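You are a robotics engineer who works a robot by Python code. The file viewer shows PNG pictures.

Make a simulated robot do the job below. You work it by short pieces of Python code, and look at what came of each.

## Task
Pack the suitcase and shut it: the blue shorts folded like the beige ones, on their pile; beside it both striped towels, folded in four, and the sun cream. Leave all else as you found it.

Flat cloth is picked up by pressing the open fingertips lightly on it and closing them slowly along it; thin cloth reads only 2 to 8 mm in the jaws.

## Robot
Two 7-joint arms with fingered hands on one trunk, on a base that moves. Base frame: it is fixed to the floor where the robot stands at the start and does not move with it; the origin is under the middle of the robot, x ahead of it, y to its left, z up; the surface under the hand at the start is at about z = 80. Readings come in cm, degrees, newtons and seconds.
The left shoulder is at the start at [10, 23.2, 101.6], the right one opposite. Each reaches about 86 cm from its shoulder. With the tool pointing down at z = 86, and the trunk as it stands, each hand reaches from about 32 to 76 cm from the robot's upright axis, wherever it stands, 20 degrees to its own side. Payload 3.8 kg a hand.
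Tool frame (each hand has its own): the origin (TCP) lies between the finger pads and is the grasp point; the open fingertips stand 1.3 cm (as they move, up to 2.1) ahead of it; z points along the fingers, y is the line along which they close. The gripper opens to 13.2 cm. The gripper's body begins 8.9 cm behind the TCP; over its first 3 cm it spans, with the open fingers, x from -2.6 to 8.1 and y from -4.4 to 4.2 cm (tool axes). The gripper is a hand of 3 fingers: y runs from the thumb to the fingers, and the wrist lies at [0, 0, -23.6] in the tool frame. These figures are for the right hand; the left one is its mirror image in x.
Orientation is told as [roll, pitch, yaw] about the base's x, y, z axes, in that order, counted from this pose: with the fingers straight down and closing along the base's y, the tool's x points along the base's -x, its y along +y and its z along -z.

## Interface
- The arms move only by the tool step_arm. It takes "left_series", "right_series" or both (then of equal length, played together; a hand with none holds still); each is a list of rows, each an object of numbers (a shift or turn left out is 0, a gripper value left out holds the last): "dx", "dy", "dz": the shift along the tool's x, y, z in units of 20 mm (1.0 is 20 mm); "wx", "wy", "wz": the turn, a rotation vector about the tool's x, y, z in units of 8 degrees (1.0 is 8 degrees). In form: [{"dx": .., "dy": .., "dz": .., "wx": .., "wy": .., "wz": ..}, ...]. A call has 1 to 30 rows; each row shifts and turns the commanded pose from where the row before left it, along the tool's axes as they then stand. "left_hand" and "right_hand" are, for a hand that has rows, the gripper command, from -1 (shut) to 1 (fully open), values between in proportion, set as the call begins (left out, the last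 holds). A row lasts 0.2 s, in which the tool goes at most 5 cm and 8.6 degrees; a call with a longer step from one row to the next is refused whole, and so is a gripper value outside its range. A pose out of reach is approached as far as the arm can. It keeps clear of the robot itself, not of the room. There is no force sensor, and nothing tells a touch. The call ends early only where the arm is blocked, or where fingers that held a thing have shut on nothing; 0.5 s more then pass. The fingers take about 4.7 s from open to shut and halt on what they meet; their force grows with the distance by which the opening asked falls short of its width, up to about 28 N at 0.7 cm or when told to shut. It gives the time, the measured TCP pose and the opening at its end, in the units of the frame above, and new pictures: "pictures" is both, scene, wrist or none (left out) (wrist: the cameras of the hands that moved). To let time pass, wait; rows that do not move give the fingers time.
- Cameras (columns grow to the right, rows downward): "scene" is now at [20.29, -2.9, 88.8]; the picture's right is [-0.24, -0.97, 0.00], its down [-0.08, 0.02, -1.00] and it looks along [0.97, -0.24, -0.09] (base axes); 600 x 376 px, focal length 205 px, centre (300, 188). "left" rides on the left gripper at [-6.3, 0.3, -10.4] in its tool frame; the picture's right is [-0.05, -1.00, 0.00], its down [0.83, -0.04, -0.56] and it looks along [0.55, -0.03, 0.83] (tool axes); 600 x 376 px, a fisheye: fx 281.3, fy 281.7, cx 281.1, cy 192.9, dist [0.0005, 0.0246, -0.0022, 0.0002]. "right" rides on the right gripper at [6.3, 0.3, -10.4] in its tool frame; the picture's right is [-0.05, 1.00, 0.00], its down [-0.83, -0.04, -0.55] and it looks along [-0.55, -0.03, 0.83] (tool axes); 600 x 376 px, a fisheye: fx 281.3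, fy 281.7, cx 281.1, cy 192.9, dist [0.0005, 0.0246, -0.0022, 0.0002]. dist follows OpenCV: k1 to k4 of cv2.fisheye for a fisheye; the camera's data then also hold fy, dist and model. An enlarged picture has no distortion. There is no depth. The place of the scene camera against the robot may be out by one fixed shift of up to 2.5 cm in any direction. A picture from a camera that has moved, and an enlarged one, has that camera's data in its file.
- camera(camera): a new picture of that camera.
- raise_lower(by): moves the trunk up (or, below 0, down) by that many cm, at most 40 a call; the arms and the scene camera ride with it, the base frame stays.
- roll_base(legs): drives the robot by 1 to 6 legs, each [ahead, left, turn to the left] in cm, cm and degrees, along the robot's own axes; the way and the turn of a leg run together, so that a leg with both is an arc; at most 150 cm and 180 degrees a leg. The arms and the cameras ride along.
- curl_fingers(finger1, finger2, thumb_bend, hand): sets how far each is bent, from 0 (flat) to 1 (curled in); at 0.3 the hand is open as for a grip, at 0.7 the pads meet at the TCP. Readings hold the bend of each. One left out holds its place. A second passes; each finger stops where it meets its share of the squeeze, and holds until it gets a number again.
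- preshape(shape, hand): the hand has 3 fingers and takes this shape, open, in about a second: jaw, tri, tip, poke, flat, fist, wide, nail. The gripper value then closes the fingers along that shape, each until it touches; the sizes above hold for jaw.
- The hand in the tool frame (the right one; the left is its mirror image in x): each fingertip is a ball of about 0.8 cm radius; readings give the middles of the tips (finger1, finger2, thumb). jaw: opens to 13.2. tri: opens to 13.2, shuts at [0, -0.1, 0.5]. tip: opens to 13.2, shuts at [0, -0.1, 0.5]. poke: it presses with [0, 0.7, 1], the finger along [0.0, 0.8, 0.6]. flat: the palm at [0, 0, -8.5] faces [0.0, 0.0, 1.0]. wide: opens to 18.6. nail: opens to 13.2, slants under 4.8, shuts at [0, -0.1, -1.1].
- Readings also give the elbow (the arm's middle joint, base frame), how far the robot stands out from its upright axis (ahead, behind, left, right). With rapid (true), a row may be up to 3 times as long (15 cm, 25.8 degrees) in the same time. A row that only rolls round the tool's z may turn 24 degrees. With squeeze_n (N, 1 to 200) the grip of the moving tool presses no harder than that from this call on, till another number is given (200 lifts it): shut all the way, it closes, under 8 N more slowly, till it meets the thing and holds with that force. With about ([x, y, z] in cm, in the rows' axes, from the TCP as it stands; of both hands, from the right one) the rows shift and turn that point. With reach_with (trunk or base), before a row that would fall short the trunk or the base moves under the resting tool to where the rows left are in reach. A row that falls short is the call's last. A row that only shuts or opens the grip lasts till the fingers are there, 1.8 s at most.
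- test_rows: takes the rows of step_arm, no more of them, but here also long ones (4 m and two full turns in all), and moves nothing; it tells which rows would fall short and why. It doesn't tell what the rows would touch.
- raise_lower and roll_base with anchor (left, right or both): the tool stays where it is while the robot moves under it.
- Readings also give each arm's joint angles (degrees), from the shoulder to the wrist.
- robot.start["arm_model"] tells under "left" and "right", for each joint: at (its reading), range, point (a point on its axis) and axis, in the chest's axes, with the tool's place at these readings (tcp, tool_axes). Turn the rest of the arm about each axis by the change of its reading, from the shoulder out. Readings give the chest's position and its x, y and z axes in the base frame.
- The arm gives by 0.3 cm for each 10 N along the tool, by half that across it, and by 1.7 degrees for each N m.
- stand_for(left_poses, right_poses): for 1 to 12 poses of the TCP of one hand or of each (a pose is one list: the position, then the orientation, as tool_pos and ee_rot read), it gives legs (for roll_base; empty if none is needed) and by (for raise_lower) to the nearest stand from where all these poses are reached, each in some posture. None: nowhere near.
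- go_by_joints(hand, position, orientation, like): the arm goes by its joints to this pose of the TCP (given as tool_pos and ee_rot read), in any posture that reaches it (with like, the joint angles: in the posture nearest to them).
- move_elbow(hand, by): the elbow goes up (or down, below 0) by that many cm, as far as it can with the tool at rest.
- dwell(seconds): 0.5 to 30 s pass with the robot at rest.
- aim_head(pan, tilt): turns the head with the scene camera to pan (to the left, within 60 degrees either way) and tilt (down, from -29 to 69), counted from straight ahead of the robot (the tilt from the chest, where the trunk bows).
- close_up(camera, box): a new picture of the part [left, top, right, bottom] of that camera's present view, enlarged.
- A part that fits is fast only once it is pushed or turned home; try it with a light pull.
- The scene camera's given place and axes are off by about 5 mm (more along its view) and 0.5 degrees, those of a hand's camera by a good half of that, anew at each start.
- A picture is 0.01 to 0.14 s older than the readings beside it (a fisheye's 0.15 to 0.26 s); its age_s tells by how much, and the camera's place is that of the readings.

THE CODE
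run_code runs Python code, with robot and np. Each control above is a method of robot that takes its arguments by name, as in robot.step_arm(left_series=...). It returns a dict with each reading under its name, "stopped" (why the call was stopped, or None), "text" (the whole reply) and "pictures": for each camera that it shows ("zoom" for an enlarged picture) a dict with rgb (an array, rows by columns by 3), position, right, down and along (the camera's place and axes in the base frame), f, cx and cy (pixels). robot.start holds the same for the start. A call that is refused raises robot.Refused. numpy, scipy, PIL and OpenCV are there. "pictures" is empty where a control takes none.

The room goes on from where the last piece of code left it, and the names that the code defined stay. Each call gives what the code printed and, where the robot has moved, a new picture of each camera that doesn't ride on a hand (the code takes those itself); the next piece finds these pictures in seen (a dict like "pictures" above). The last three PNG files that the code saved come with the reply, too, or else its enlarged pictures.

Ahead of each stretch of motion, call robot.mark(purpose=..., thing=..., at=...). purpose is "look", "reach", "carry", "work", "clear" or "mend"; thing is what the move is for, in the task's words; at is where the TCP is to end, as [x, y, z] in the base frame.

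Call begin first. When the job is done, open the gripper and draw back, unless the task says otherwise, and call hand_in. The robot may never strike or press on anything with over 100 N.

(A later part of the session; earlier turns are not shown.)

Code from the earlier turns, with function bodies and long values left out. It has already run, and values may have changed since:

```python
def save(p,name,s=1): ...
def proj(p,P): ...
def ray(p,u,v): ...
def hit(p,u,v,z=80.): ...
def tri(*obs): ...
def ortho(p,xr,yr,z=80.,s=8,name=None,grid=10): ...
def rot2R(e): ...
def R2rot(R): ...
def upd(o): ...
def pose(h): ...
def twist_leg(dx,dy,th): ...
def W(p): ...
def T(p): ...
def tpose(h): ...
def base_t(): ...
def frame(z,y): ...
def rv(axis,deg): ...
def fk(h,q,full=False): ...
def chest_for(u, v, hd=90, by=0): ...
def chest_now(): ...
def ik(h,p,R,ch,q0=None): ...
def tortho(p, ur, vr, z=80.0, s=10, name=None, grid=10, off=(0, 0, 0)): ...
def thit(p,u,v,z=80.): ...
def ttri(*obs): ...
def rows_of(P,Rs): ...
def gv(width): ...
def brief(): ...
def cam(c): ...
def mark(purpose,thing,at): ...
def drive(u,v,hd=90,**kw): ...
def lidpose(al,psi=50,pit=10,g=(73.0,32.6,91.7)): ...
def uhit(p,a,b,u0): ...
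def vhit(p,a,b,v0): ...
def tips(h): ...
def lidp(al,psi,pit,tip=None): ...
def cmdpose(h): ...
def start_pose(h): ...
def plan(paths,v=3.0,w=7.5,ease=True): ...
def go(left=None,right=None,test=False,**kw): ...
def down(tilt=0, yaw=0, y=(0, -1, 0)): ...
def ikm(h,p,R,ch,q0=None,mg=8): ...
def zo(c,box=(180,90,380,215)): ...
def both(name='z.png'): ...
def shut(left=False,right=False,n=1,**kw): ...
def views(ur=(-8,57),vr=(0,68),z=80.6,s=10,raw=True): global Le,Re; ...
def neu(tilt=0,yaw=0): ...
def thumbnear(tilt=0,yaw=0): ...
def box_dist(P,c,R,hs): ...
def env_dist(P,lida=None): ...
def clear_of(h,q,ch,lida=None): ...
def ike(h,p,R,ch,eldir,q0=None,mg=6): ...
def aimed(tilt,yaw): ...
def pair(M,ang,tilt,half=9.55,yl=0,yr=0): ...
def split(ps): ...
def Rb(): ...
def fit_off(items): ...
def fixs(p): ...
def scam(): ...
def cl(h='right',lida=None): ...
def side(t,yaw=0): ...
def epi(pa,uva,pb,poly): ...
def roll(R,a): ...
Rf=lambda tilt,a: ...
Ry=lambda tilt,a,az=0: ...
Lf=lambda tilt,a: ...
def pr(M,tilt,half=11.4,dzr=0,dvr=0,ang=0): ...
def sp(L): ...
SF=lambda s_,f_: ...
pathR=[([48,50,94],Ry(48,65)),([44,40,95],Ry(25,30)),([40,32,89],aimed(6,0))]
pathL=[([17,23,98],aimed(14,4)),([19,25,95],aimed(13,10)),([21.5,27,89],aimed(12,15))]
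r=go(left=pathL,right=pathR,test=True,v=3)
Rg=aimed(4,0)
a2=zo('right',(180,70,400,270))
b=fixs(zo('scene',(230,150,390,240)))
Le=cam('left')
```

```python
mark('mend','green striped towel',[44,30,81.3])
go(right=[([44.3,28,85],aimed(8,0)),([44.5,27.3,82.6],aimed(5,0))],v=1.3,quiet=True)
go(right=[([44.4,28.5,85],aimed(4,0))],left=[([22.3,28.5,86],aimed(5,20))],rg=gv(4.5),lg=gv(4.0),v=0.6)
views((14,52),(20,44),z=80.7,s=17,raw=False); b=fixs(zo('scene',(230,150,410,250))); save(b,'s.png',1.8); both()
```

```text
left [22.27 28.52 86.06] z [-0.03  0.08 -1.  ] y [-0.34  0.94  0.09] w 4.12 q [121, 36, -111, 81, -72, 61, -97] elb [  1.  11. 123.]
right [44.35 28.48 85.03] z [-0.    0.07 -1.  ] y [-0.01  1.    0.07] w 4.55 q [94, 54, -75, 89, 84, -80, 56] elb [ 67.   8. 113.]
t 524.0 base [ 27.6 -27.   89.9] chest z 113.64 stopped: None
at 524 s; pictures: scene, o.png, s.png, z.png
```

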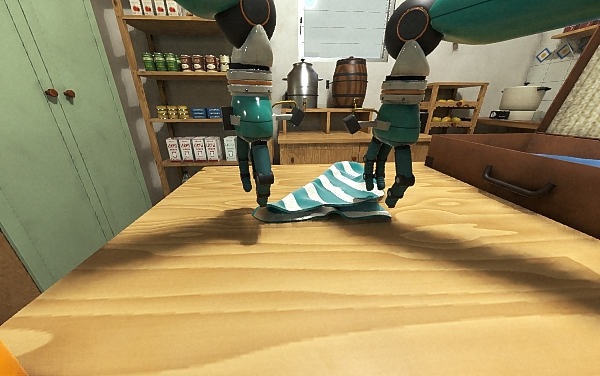

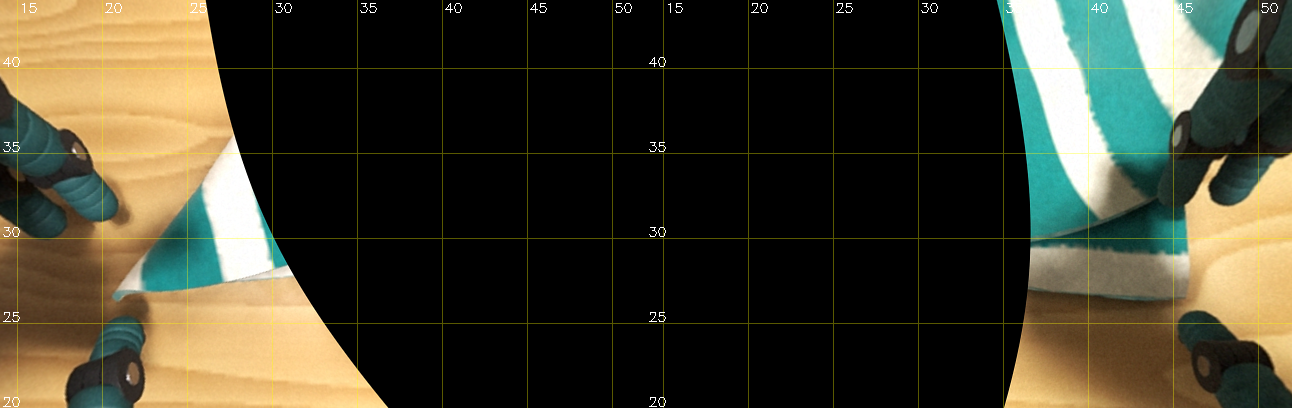

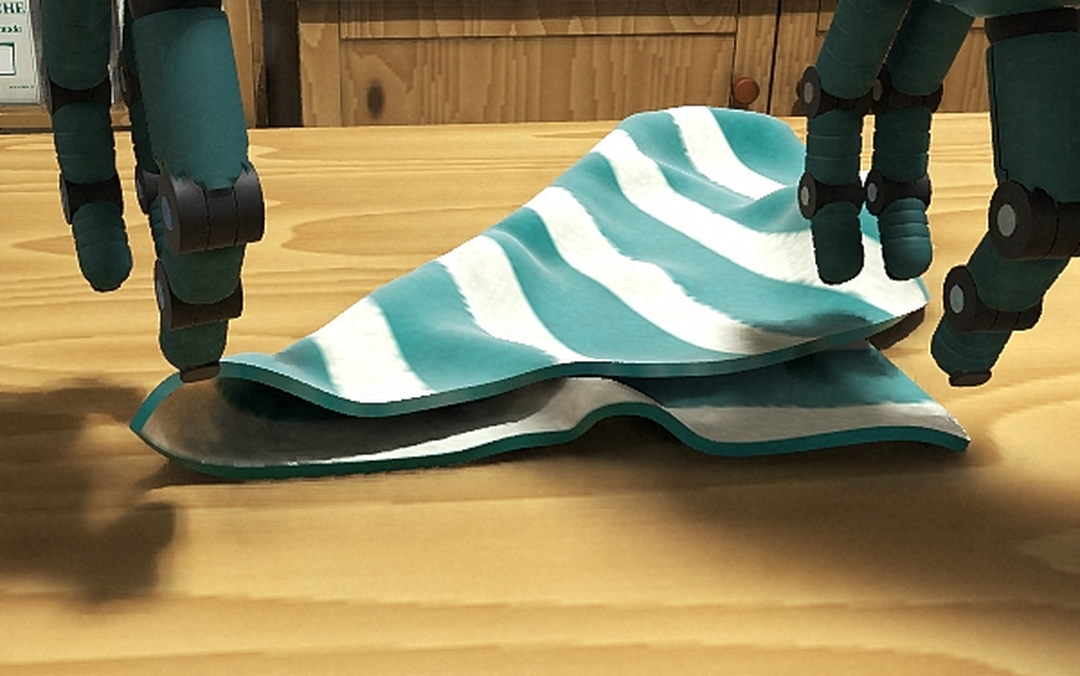

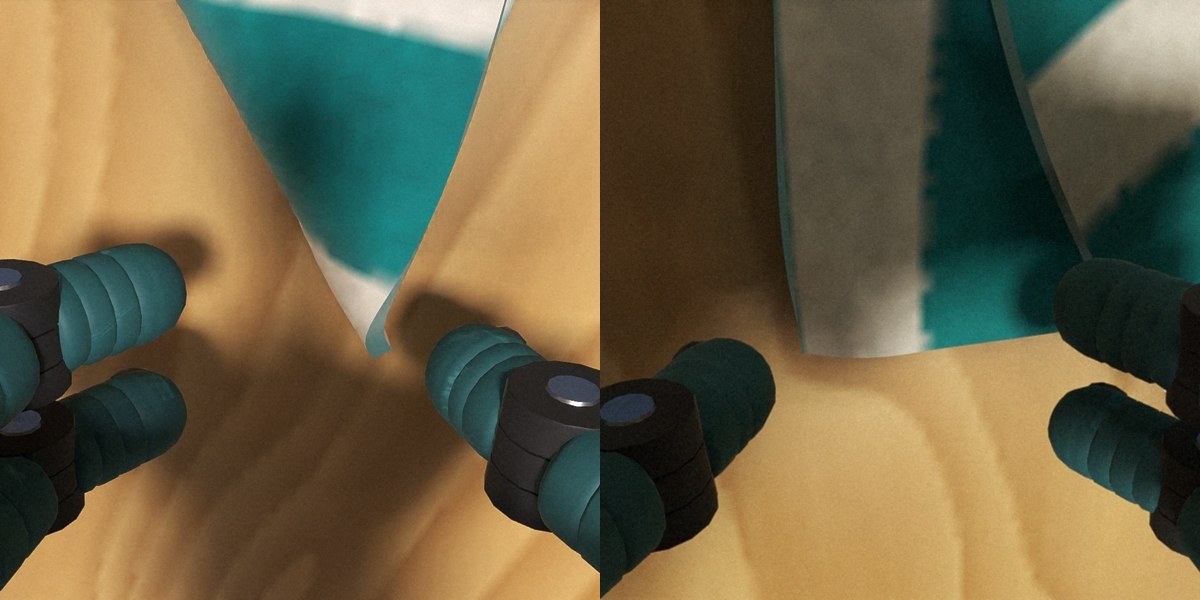

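```python
RLg=aimed(10,-48); hd=np.array([np.sin(np.radians(48)),np.cos(np.radians(48)),0]); rt=np.array([hd[1],-hd[0],0])
tipA=np.array([21.0,26.5,0])
PL=tipA+1.7*hd+0.5*rt
Rg=aimed(6,0)
pathL=[(PL+[0,0,85.3],RLg)]; pathR=[([43.6,28.0,84],Rg)]
r=go(left=pathL+[(PL+[0,0,81.8],RLg)],right=pathR+[([43.6,28,81.4],Rg)],test=True,v=1.5)
if 'every row is in reach' in r['text']:
    mark('reach','green striped towel',PL+[0,0,81.8])
    go(left=pathL,right=pathR,v=1.5,w=8,rg=gv(3.5))
    views((14,52),(20,40),z=81.2,s=17,raw=False); b=fixs(zo('scene',(230,170,320,240))); save(b,'s.png',1.5); both()
    print([T(x).round(1) for x in tips('left')])
```

```text
13 rows; every row is in reach
left fingertips at the last pose, as now bent (base frame): [[64.5, -20.5, 81.8], [63.1, -18.6, 81.8], [59.3, -22.9, 80.9]]
right fingertips at the last pose, as now bent (base frame): [[81.6, -19.1, 81.2], [84.0, -19.2, 81.2], [82.3, -25.4, 80.7]]
left [22.57 27.29 85.34] z [ 0.13  0.12 -0.98] y [0.73 0.66 0.18] w 4.12 q [116, 44, -105, 90, -79, 54, -162] elb [ -4.  10. 121.]
right [43.54 28.04 83.9 ] z [ 0.    0.11 -0.99] y [-0.    0.99  0.11] w 3.51 q [93, 54, -75, 92, 81, -79, 59] elb [ 67.   8. 112.]
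t 526.5 base [ 27.6 -27.   89.9] chest z 113.52 stopped: None
[array([25.4, 28.3, 85.3]), array([23.9, 30. , 85.3]), array([20.5, 25.4, 84.5])]
at 526 s; pictures: scene, o.png, s.png, z.png
```

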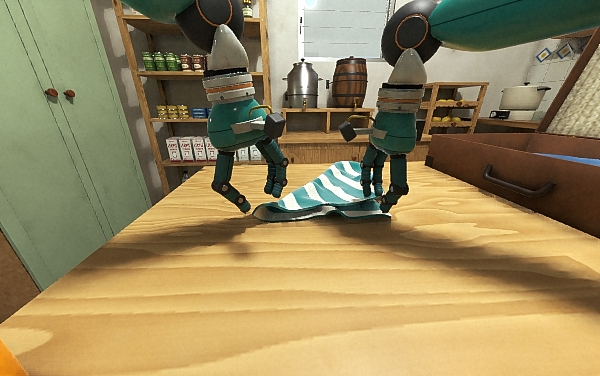

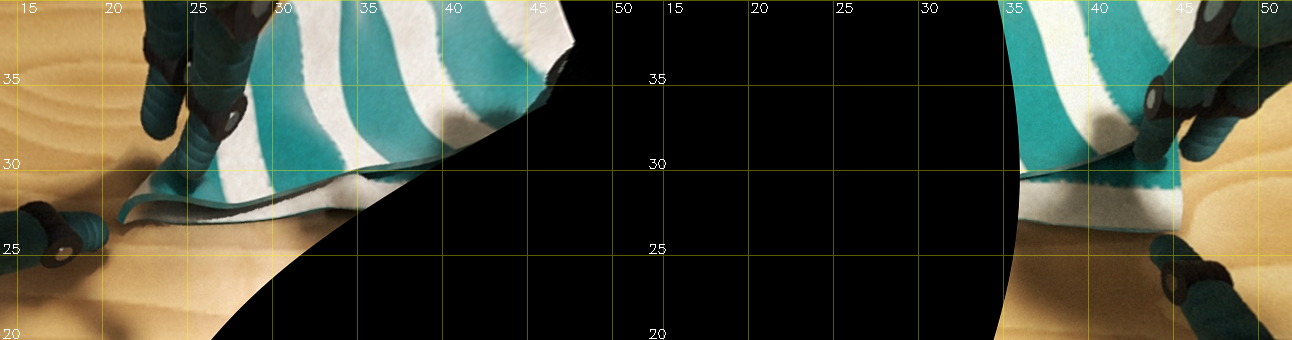

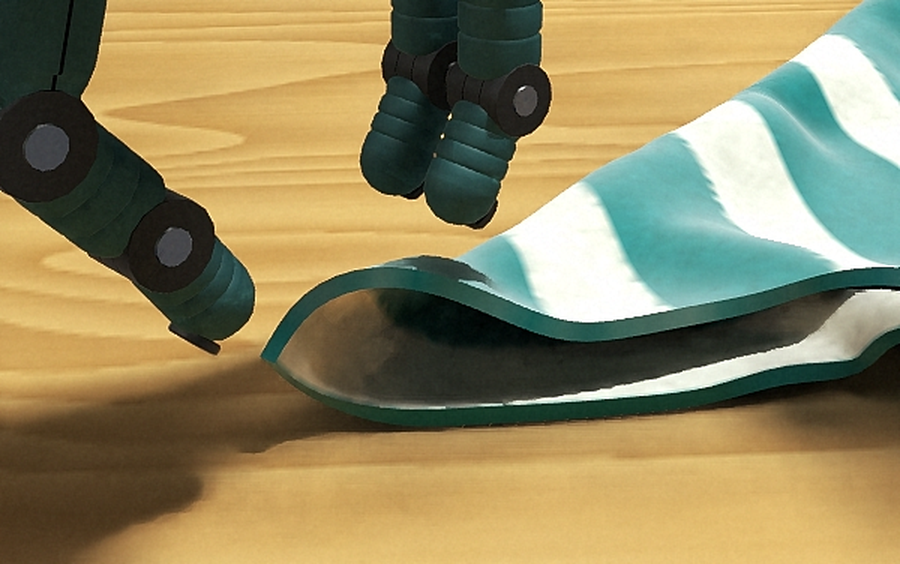

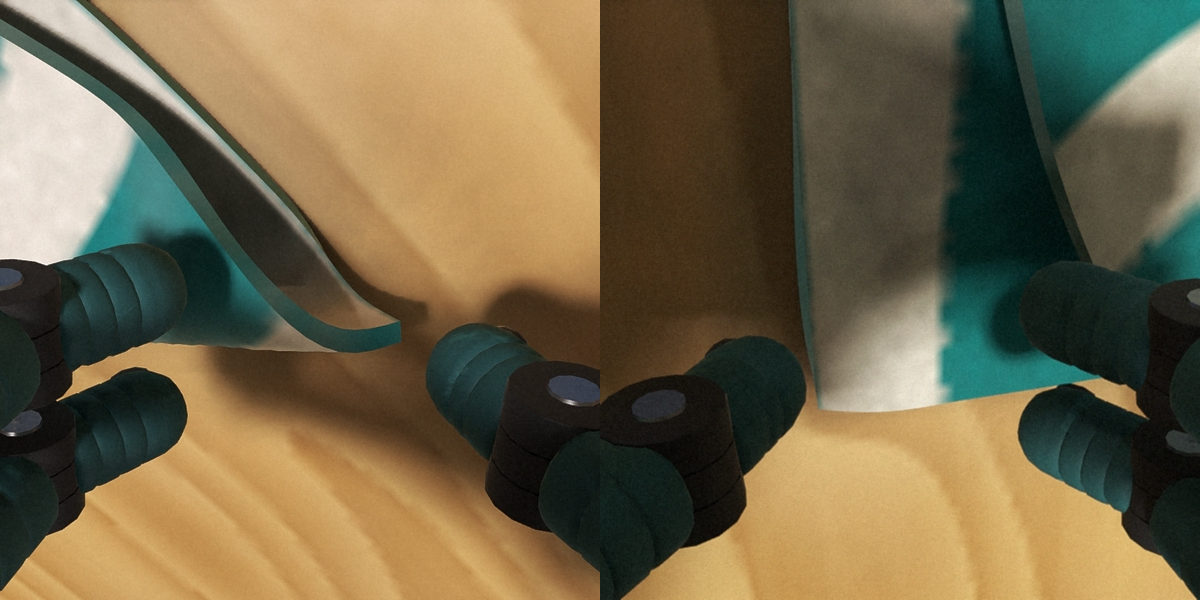

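```python
PL=tipA+1.8*hd+0.35*rt+[0,0.1,0]
go(left=[(PL+[0,0,81.8],RLg)],right=[([43.4,28.0,81.4],Rg)],v=1.2)
go(left=[(PL+1.3*hd+[0,0,81.5],RLg)],right=[([43.4,29.3,81.3],Rg)],lg=-1,rg=-1,v=0.22,quiet=True)
o=shut(left=True,right=True); brief()
mark('work','green striped towel',[20,22,122])
go(left=[(PL+1.0*hd+[-0.5,0,87],aimed(12,-40))],right=[([43.6,28.5,87],aimed(10,0))],v=1.4)
b=fixs(zo('scene',(220,140,420,250))); save(b,'s.png',1.8); both()
```

```text
left [22.55 27.43 81.98] z [ 0.13  0.12 -0.98] y [0.73 0.66 0.18] w 4.12 q [113, 42, -106, 88, -81, 52, -161] elb [ -3.  11. 119.]
right [43.31 27.99 81.82] z [-0.    0.1  -0.99] y [-0.    0.99  0.1 ] w 3.56 q [91, 53, -76, 91, 79, -77, 59] elb [ 67.   8. 111.]
t 527.6 base [ 27.6 -27.   89.9] chest z 113.53 stopped: None
left [23.59 28.51 81.86] z [ 0.14  0.12 -0.98] y [0.73 0.66 0.18] w 0.0 q [112, 40, -105, 84, -80, 52, -163] elb [ -2.  11. 118.]
right [43.25 29.35 81.79] z [-0.    0.11 -0.99] y [-0.    0.99  0.11] w 0.0 q [91, 51, -76, 87, 80, -77, 57] elb [ 66.   8. 110.]
t 530.3 base [ 27.6 -27.   89.9] chest z 113.5 stopped: None
left [22.76 28.21 87.08] z [ 0.13  0.16 -0.98] y [0.63 0.75 0.21] w 0.0 q [119, 45, -105, 91, -80, 54, -152] elb [ -4.  10. 122.]
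right [43.52 28.56 87.01] z [-0.01  0.17 -0.99] y [-0.    0.99  0.17] w 0.0 q [95, 57, -74, 96, 80, -79, 61] elb [ 68.   7. 114.]
t 532.0 base [ 27.6 -27.   89.9] chest z 113.51 stopped: None
at 532 s; pictures: scene, s.png, z.png
```

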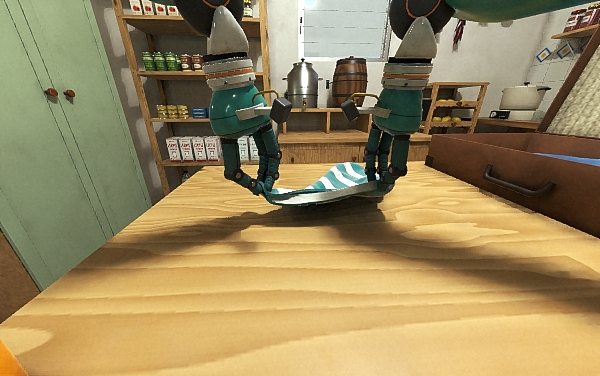

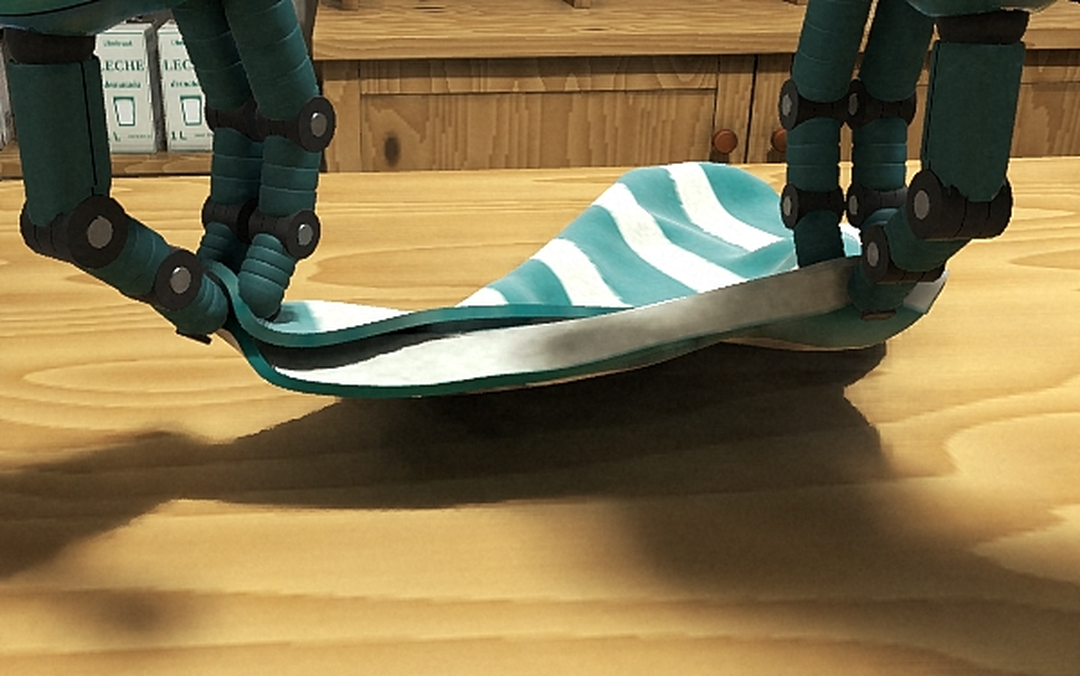

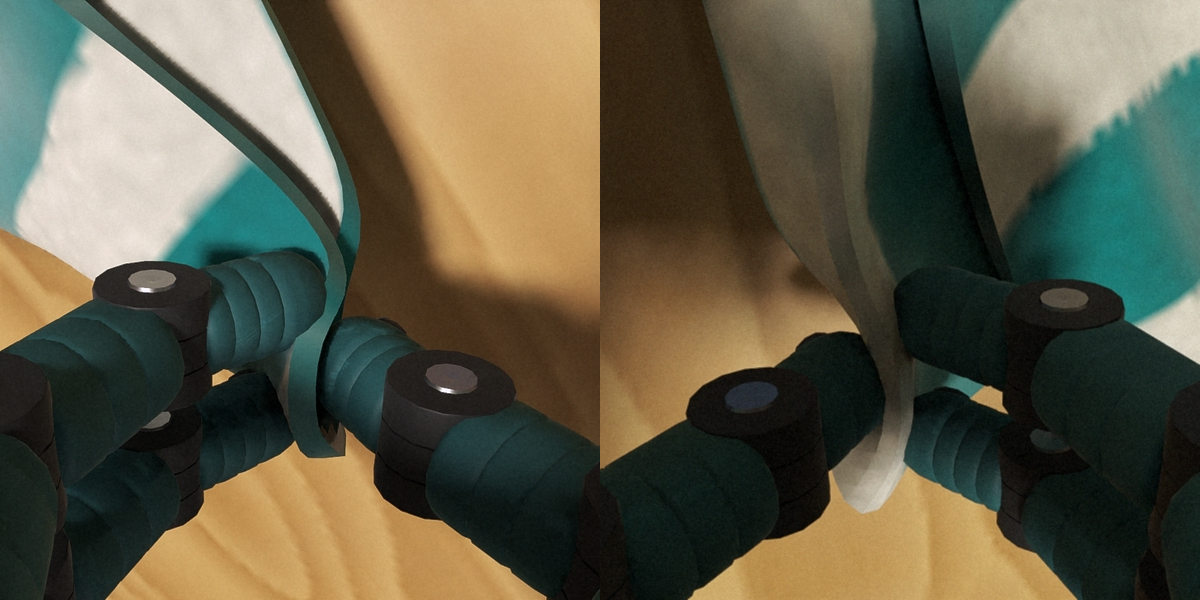

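```python
pathL=[([21.8,28,100],aimed(18,-28)),([20.8,26,113],aimed(27,-16)),([20,23,127],aimed(37,-8))]
pathR=[([43,28,99.5],aimed(16,0)),([42.4,26,112],aimed(27,0)),([41.8,23,125.8],aimed(37,0))]
r=go(left=pathL,right=pathR,test=True,v=2.5)
if 'every row is in reach' in r['text']:
    go(left=pathL,right=pathR,v=2.5)
    upd(robot.aim_head(pan=-6,tilt=0))
    ps=scam(); save(ps,'s.png',1.7); both(); Le=cam('left'); save(Le,'l.png',1.4)
```

```text
18 rows; every row is in reach
left fingertips at the last pose, as now bent (base frame): [[60.0, -24.9, 126.9], [57.7, -24.0, 127.1], [58.5, -25.7, 126.2]]
right fingertips at the last pose, as now bent (base frame): [[79.2, -26.2, 125.6], [81.6, -26.5, 125.6], [80.3, -27.7, 124.7]]
left [ 20.04  23.08 127.01] z [ 0.08  0.6  -0.8 ] y [0.11 0.79 0.6 ] w 0.0 q [154, 62, -89, 100, -77, 83, -117] elb [ -9.  -2. 139.]
right [ 41.79  23.03 125.78] z [ 0.   0.6 -0.8] y [0.  0.8 0.6] w 0.0 q [130, 66, -59, 105, 90, -103, 68] elb [ 68.   2. 131.]
t 536.2 base [ 27.6 -27.   89.9] chest z 113.62 stopped: None
at 539 s; pictures: scene, s.png, z.png, l.png
```

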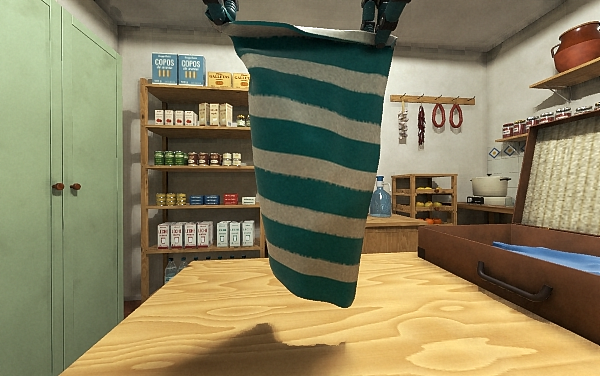

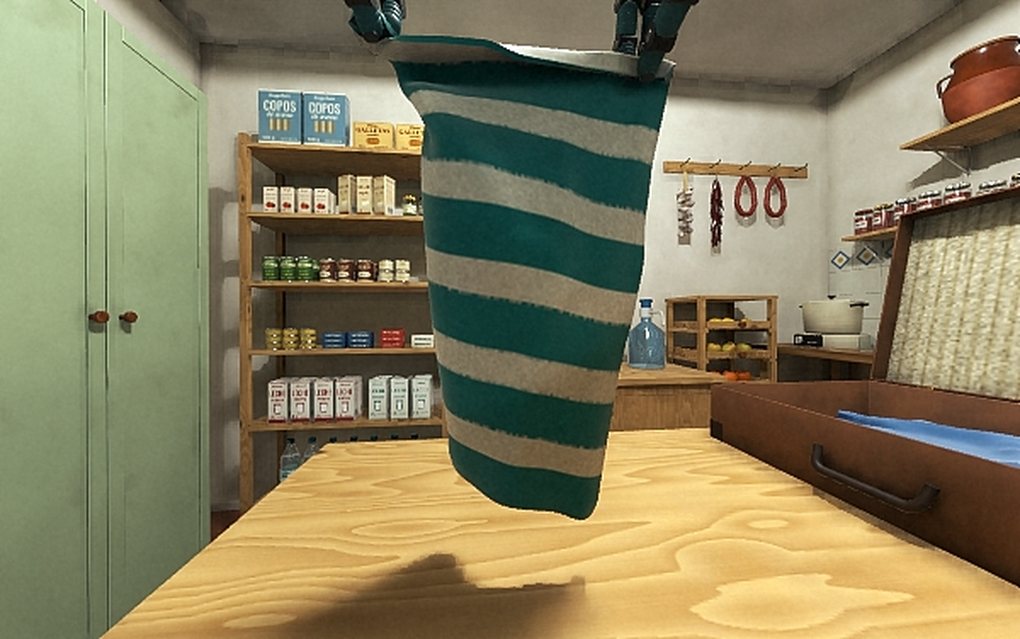

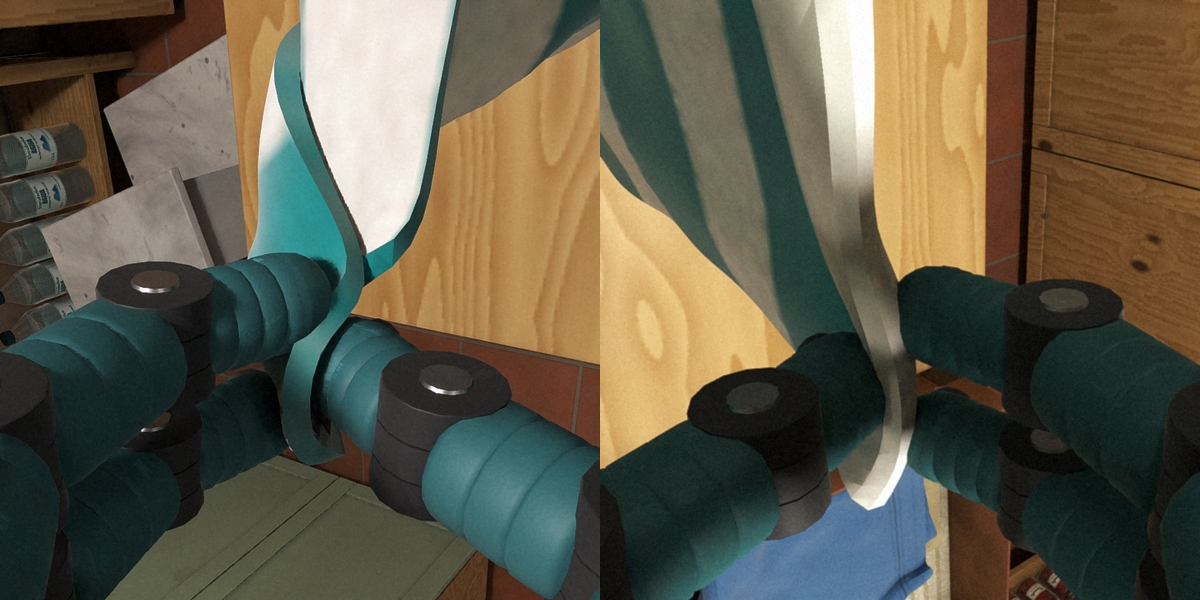

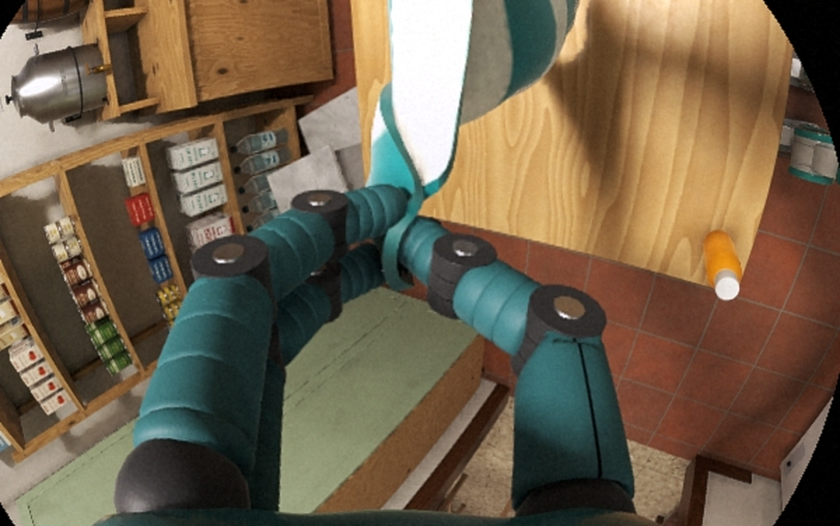

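```python
pathL=[([20.5,23,126.5],Lf(30,35)),([21,23,126],Lf(22,85))]
r=go(left=pathL,test=True,v=2.5)
if 'every row is in reach' in r['text']:
    go(left=pathL,v=2.5,w=8)
    robot.dwell(seconds=0.5)
    ps=scam(); save(ps,'s.png',1.7); Le=cam('left'); save(Le,'l.png',1.5); Re=cam('right'); save(Re,'r.png',1.5)
```

```text
14 rows; every row is in reach
left fingertips at the last pose, as now bent (base frame): [[59.5, -24.0, 126.1], [58.7, -26.1, 125.1], [60.5, -25.3, 125.6]]
left [ 20.99  23.04 125.98] z [-0.    0.37 -0.93] y [-1.    0.08  0.04] w 0.0 q [154, 53, -92, 83, -65, 93, -33] elb [ -4.  -0. 139.]
right [ 41.81  23.03 125.81] z [ 0.   0.6 -0.8] y [0.  0.8 0.6] w 0.0 q [131, 66, -58, 105, 90, -104, 68] elb [ 68.   2. 131.]
t 542.0 base [ 27.6 -27.   89.9] chest z 113.45 stopped: None
at 544 s; pictures: scene, s.png, l.png, r.png
```

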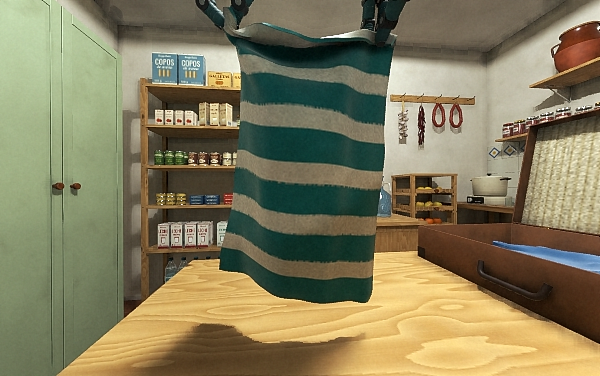

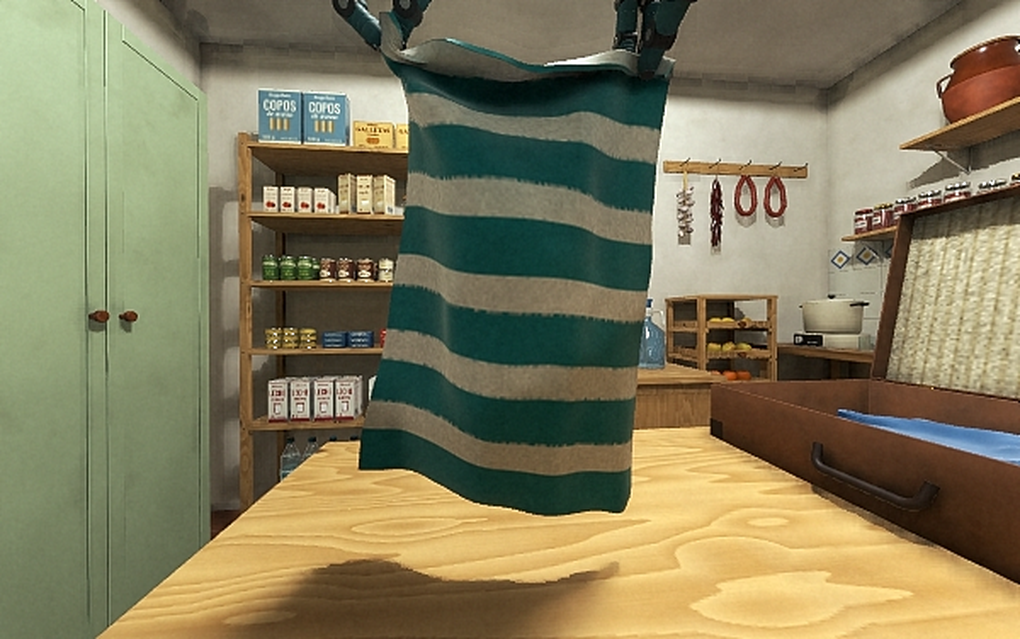

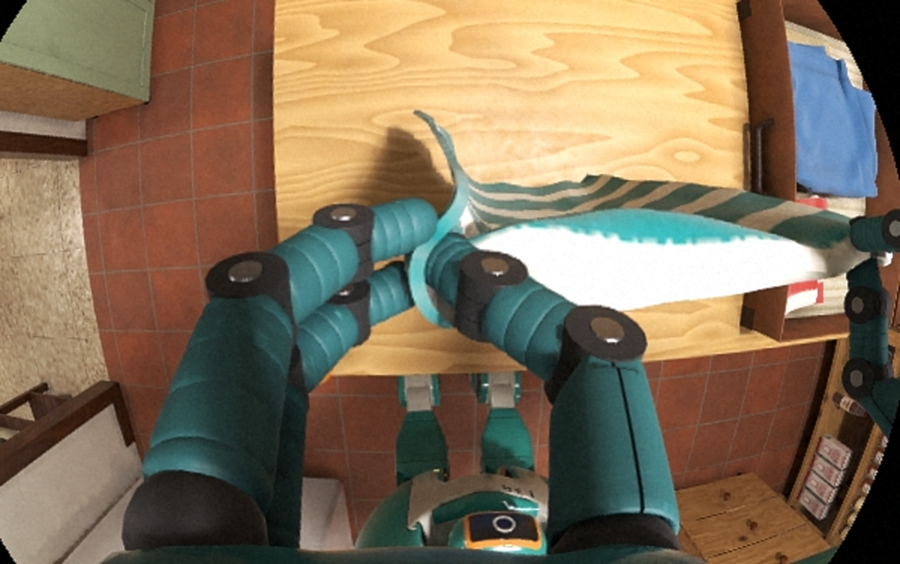

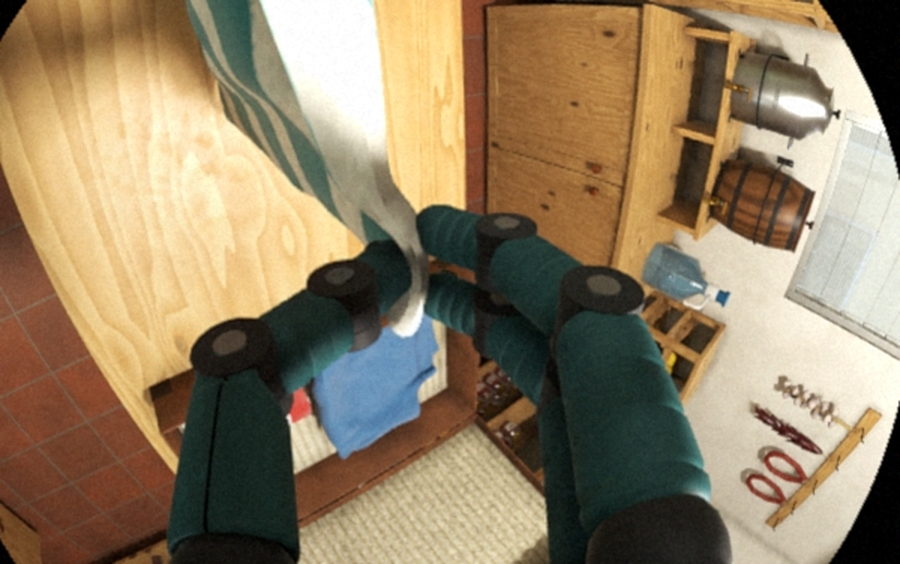

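```python
pathL=[([19.5,13,125],Lf(24,122))]; pathR=[([41.2,13,124.3],aimed(36,0))]
r=go(left=pathL,right=pathR,test=True,v=1.5)
if 'every row is in reach' in r['text']:
    go(left=pathL,right=pathR,v=1.3,w=6)
    upd(robot.aim_head(pan=-4,tilt=20))
    ps=scam(); save(ps,'s.png',1.7); Le=cam('left'); save(Le,'l.png',1.5); Re=cam('right'); save(Re,'r.png',1.5)
```

```text
8 rows; every row is in reach
left fingertips at the last pose, as now bent (base frame): [[56.4, -34.2, 125.0], [57.3, -36.2, 123.9], [57.9, -34.8, 124.9]]
right fingertips at the last pose, as now bent (base frame): [[77.8, -36.3, 124.1], [80.2, -36.4, 124.0], [78.9, -37.7, 123.3]]
left [ 19.45  13.05 125.08] z [-0.    0.41 -0.91] y [-0.85 -0.48 -0.21] w 0.0 q [156, 63, -83, 106, -63, 96, 20] elb [ -9.  -3. 139.]
right [ 41.17  13.05 124.3 ] z [ 0.    0.59 -0.81] y [-0.    0.81  0.59] w 0.0 q [141, 72, -63, 121, 104, -102, 83] elb [ 69.  -2. 134.]
t 546.5 base [ 27.6 -27.   89.9] chest z 113.46 stopped: None
at 549 s; pictures: scene, s.png, l.png, r.png
```

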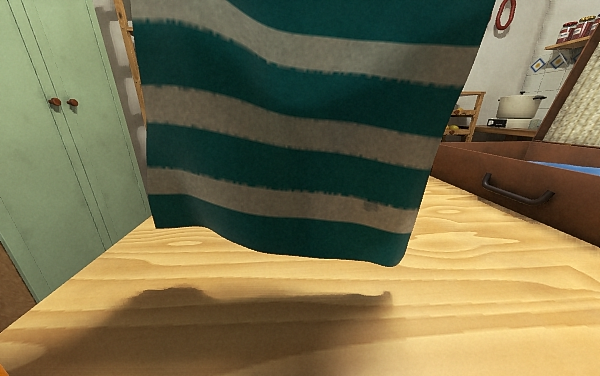

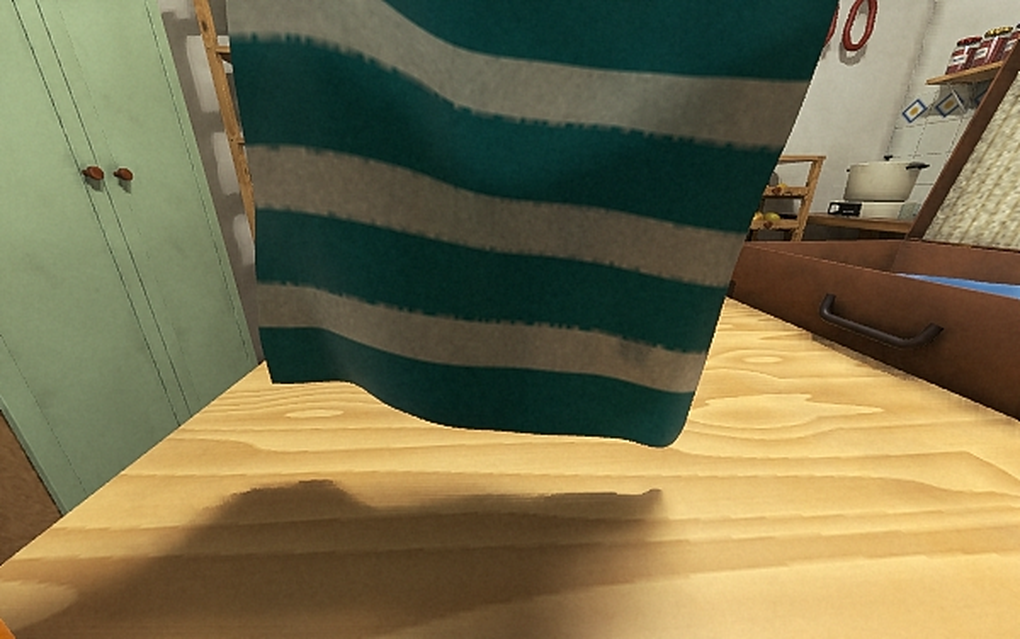

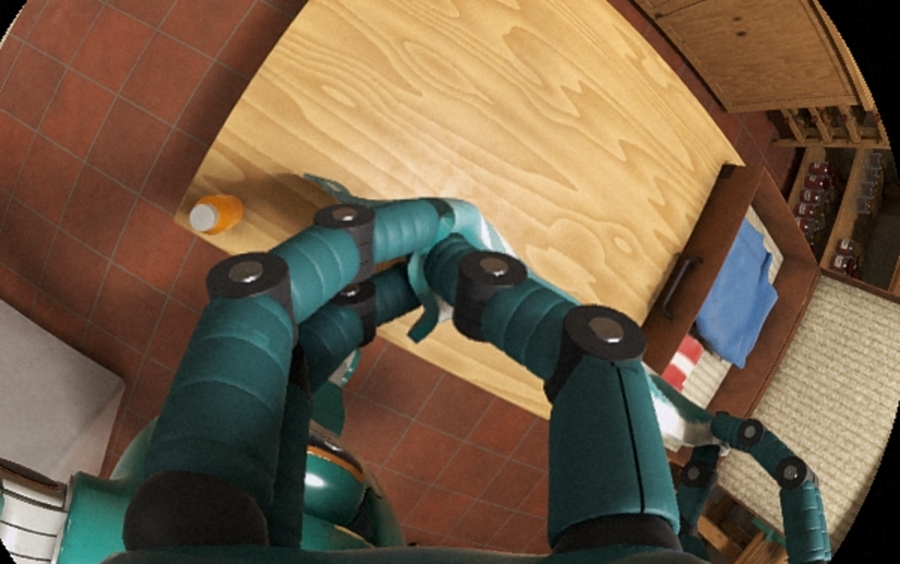

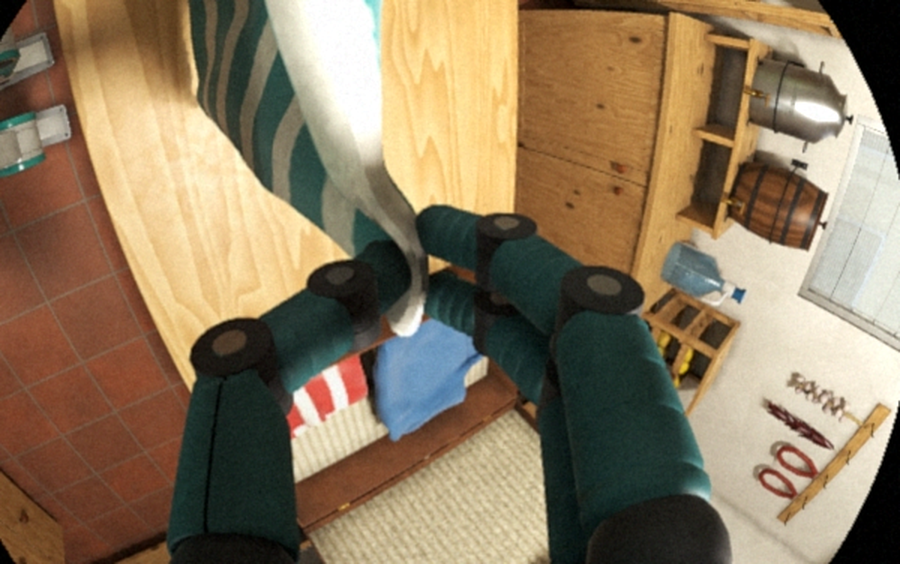

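```python
b=fixs(zo('scene',(350,215,440,280))); save(b,'s.png',1.5)
c=zo('right',(100,20,200,130)); save(c,'r.png',1.2)
print(ttri((ps,272/1.7,383/1.7),(Le,305/1.5,176/1.5)))
print(ttri((ps,668/1.7,446/1.7),(Re,197/1.5,102/1.5)))
```

```text
(array([13.46, 14.04, 88.89]), [0.23, 0.23])
(array([38.11, 12.55, 84.09]), [0.01, 0.01])
at 552 s; pictures: s.png, r.png
```

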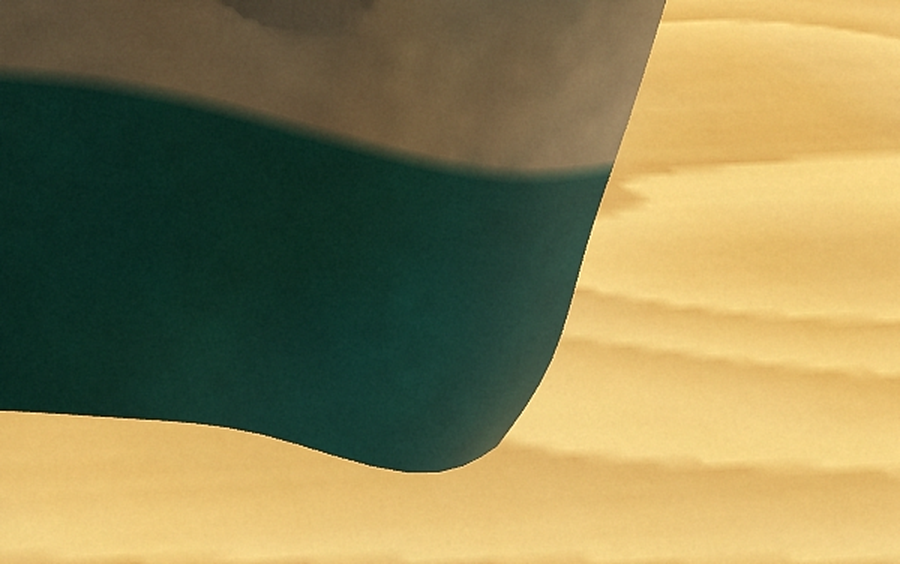

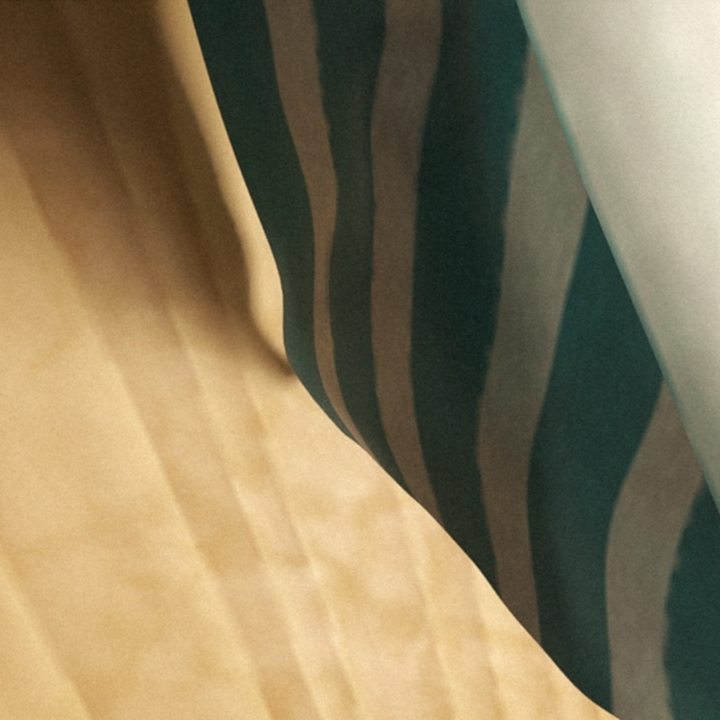

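```python
ul,ur=19.2,40.7
seq=[(11.5,121.3,36),(18.5,120,36),(26,113.2,33),(31.5,104.5,28),(33,100.5,25)]
pathL=[([ul,v_,z_-3.4],Lf(22,118)) for v_,z_,t_ in seq]
pathR=[([ur,v_,z_],aimed(t_,0)) for v_,z_,t_ in seq]
r=go(left=pathL,right=pathR,test=True,v=2.2)
if 'every row is in reach' in r['text']:
    mark('work','green striped towel',[ul,33,97])
    go(left=pathL,right=pathR,v=[1.2,2.2,2.2,2.2,2.2])
    ps=scam(); save(ps,'s.png',1.7); views((6,52),(2,46),z=80.4,s=14,raw=False); tortho(ps,(6,52),(2,46),z=80.4,s=14,name='z.png',grid=5)
```

```text
19 rows; every row is in reach
left fingertips at the last pose, as now bent (base frame): [[57.8, -14.2, 97.1], [58.6, -16.2, 96.1], [59.2, -14.9, 97.0]]
right fingertips at the last pose, as now bent (base frame): [[78.9, -16.4, 100.2], [81.3, -16.5, 100.1], [79.9, -17.9, 99.6]]
left [19.1  33.08 97.2 ] z [-0.    0.38 -0.93] y [-0.88 -0.44 -0.18] w 0.0 q [124, 50, -98, 92, -91, 66, 8] elb [ -6.   9. 126.]
right [ 40.63  33.07 100.51] z [-0.    0.43 -0.9 ] y [0.   0.9  0.43] w 0.0 q [112, 58, -79, 98, 80, -78, 66] elb [ 66.   7. 122.]
t 556.4 base [ 27.6 -27.   89.9] chest z 113.53 stopped: None
at 557 s; pictures: scene, s.png, o.png, z.png
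```

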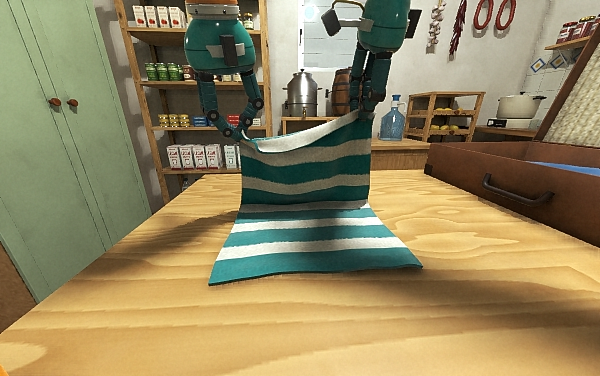

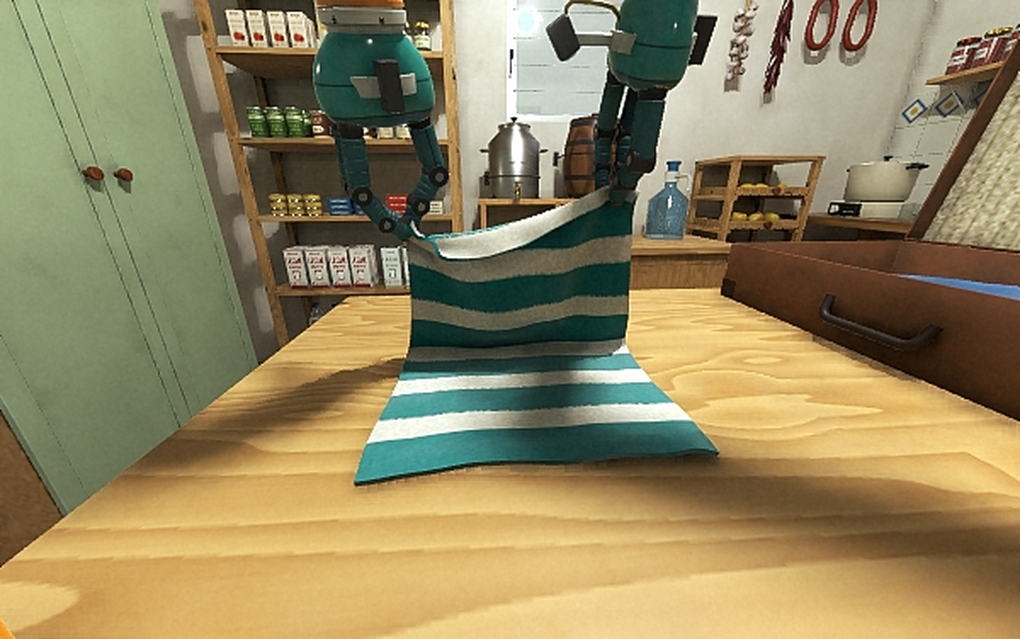

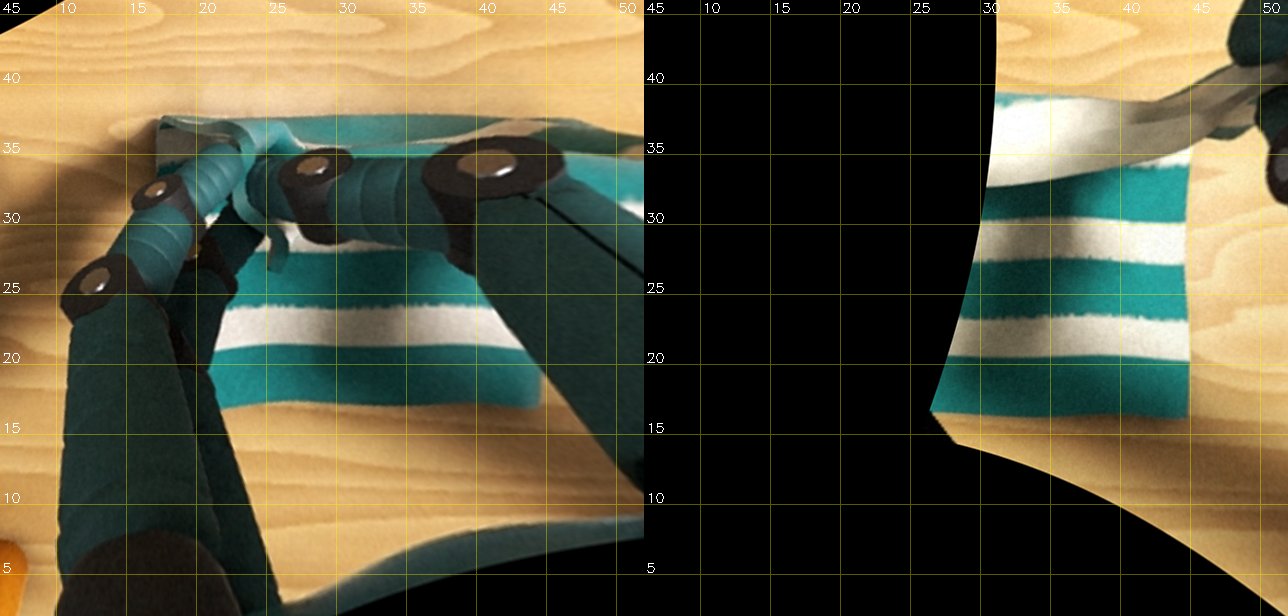

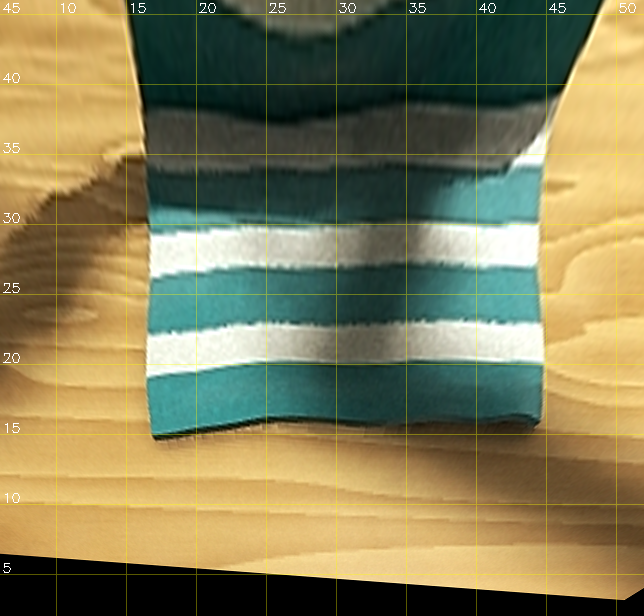

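```python
pathL=[([19.3,31.5,94],Lf(26,108)),([19.3,28,89.5],Lf(32,98)),([19.3,22.8,86.2],Lf(36,90))]
pathR=[([41,31,96.8],aimed(30,0)),([41.3,26.5,90.8],aimed(42,0)),([41.5,20.5,85.6],aimed(52,0))]
r=go(left=pathL,right=pathR,test=True,v=1.8)
if 'every row is in reach' in r['text']:
    mark('work','green striped towel',[19.3,22.8,86.2])
    go(left=pathL,right=pathR,v=1.8)
    b=fixs(zo('scene',(170,150,440,300))); save(b,'s.png',1.7); views((8,52),(8,46),z=80.9,s=15,raw=False); both()
```

```text
12 rows; every row is in reach
left fingertips at the last pose, as now bent (base frame): [[57.5, -24.2, 86.7], [57.2, -26.0, 85.1], [58.5, -25.3, 86.0]]
right fingertips at the last pose, as now bent (base frame): [[78.6, -28.8, 85.6], [81.0, -28.9, 85.5], [79.7, -30.0, 84.4]]
left [19.16 22.79 86.25] z [-0.    0.58 -0.81] y [-1.   -0.    0.01] w 0.0 q [117, 48, -109, 124, -133, 69, 26] elb [ -6.  10. 122.]
right [41.39 20.56 85.62] z [ 0.    0.79 -0.62] y [-0.    0.62  0.79] w 0.0 q [89, 58, -95, 137, 14, -90, 111] elb [ 69.   6. 110.]
t 560.0 base [ 27.6 -27.   89.9] chest z 113.61 stopped: None
at 560 s; pictures: scene, s.png, o.png, z.png
```

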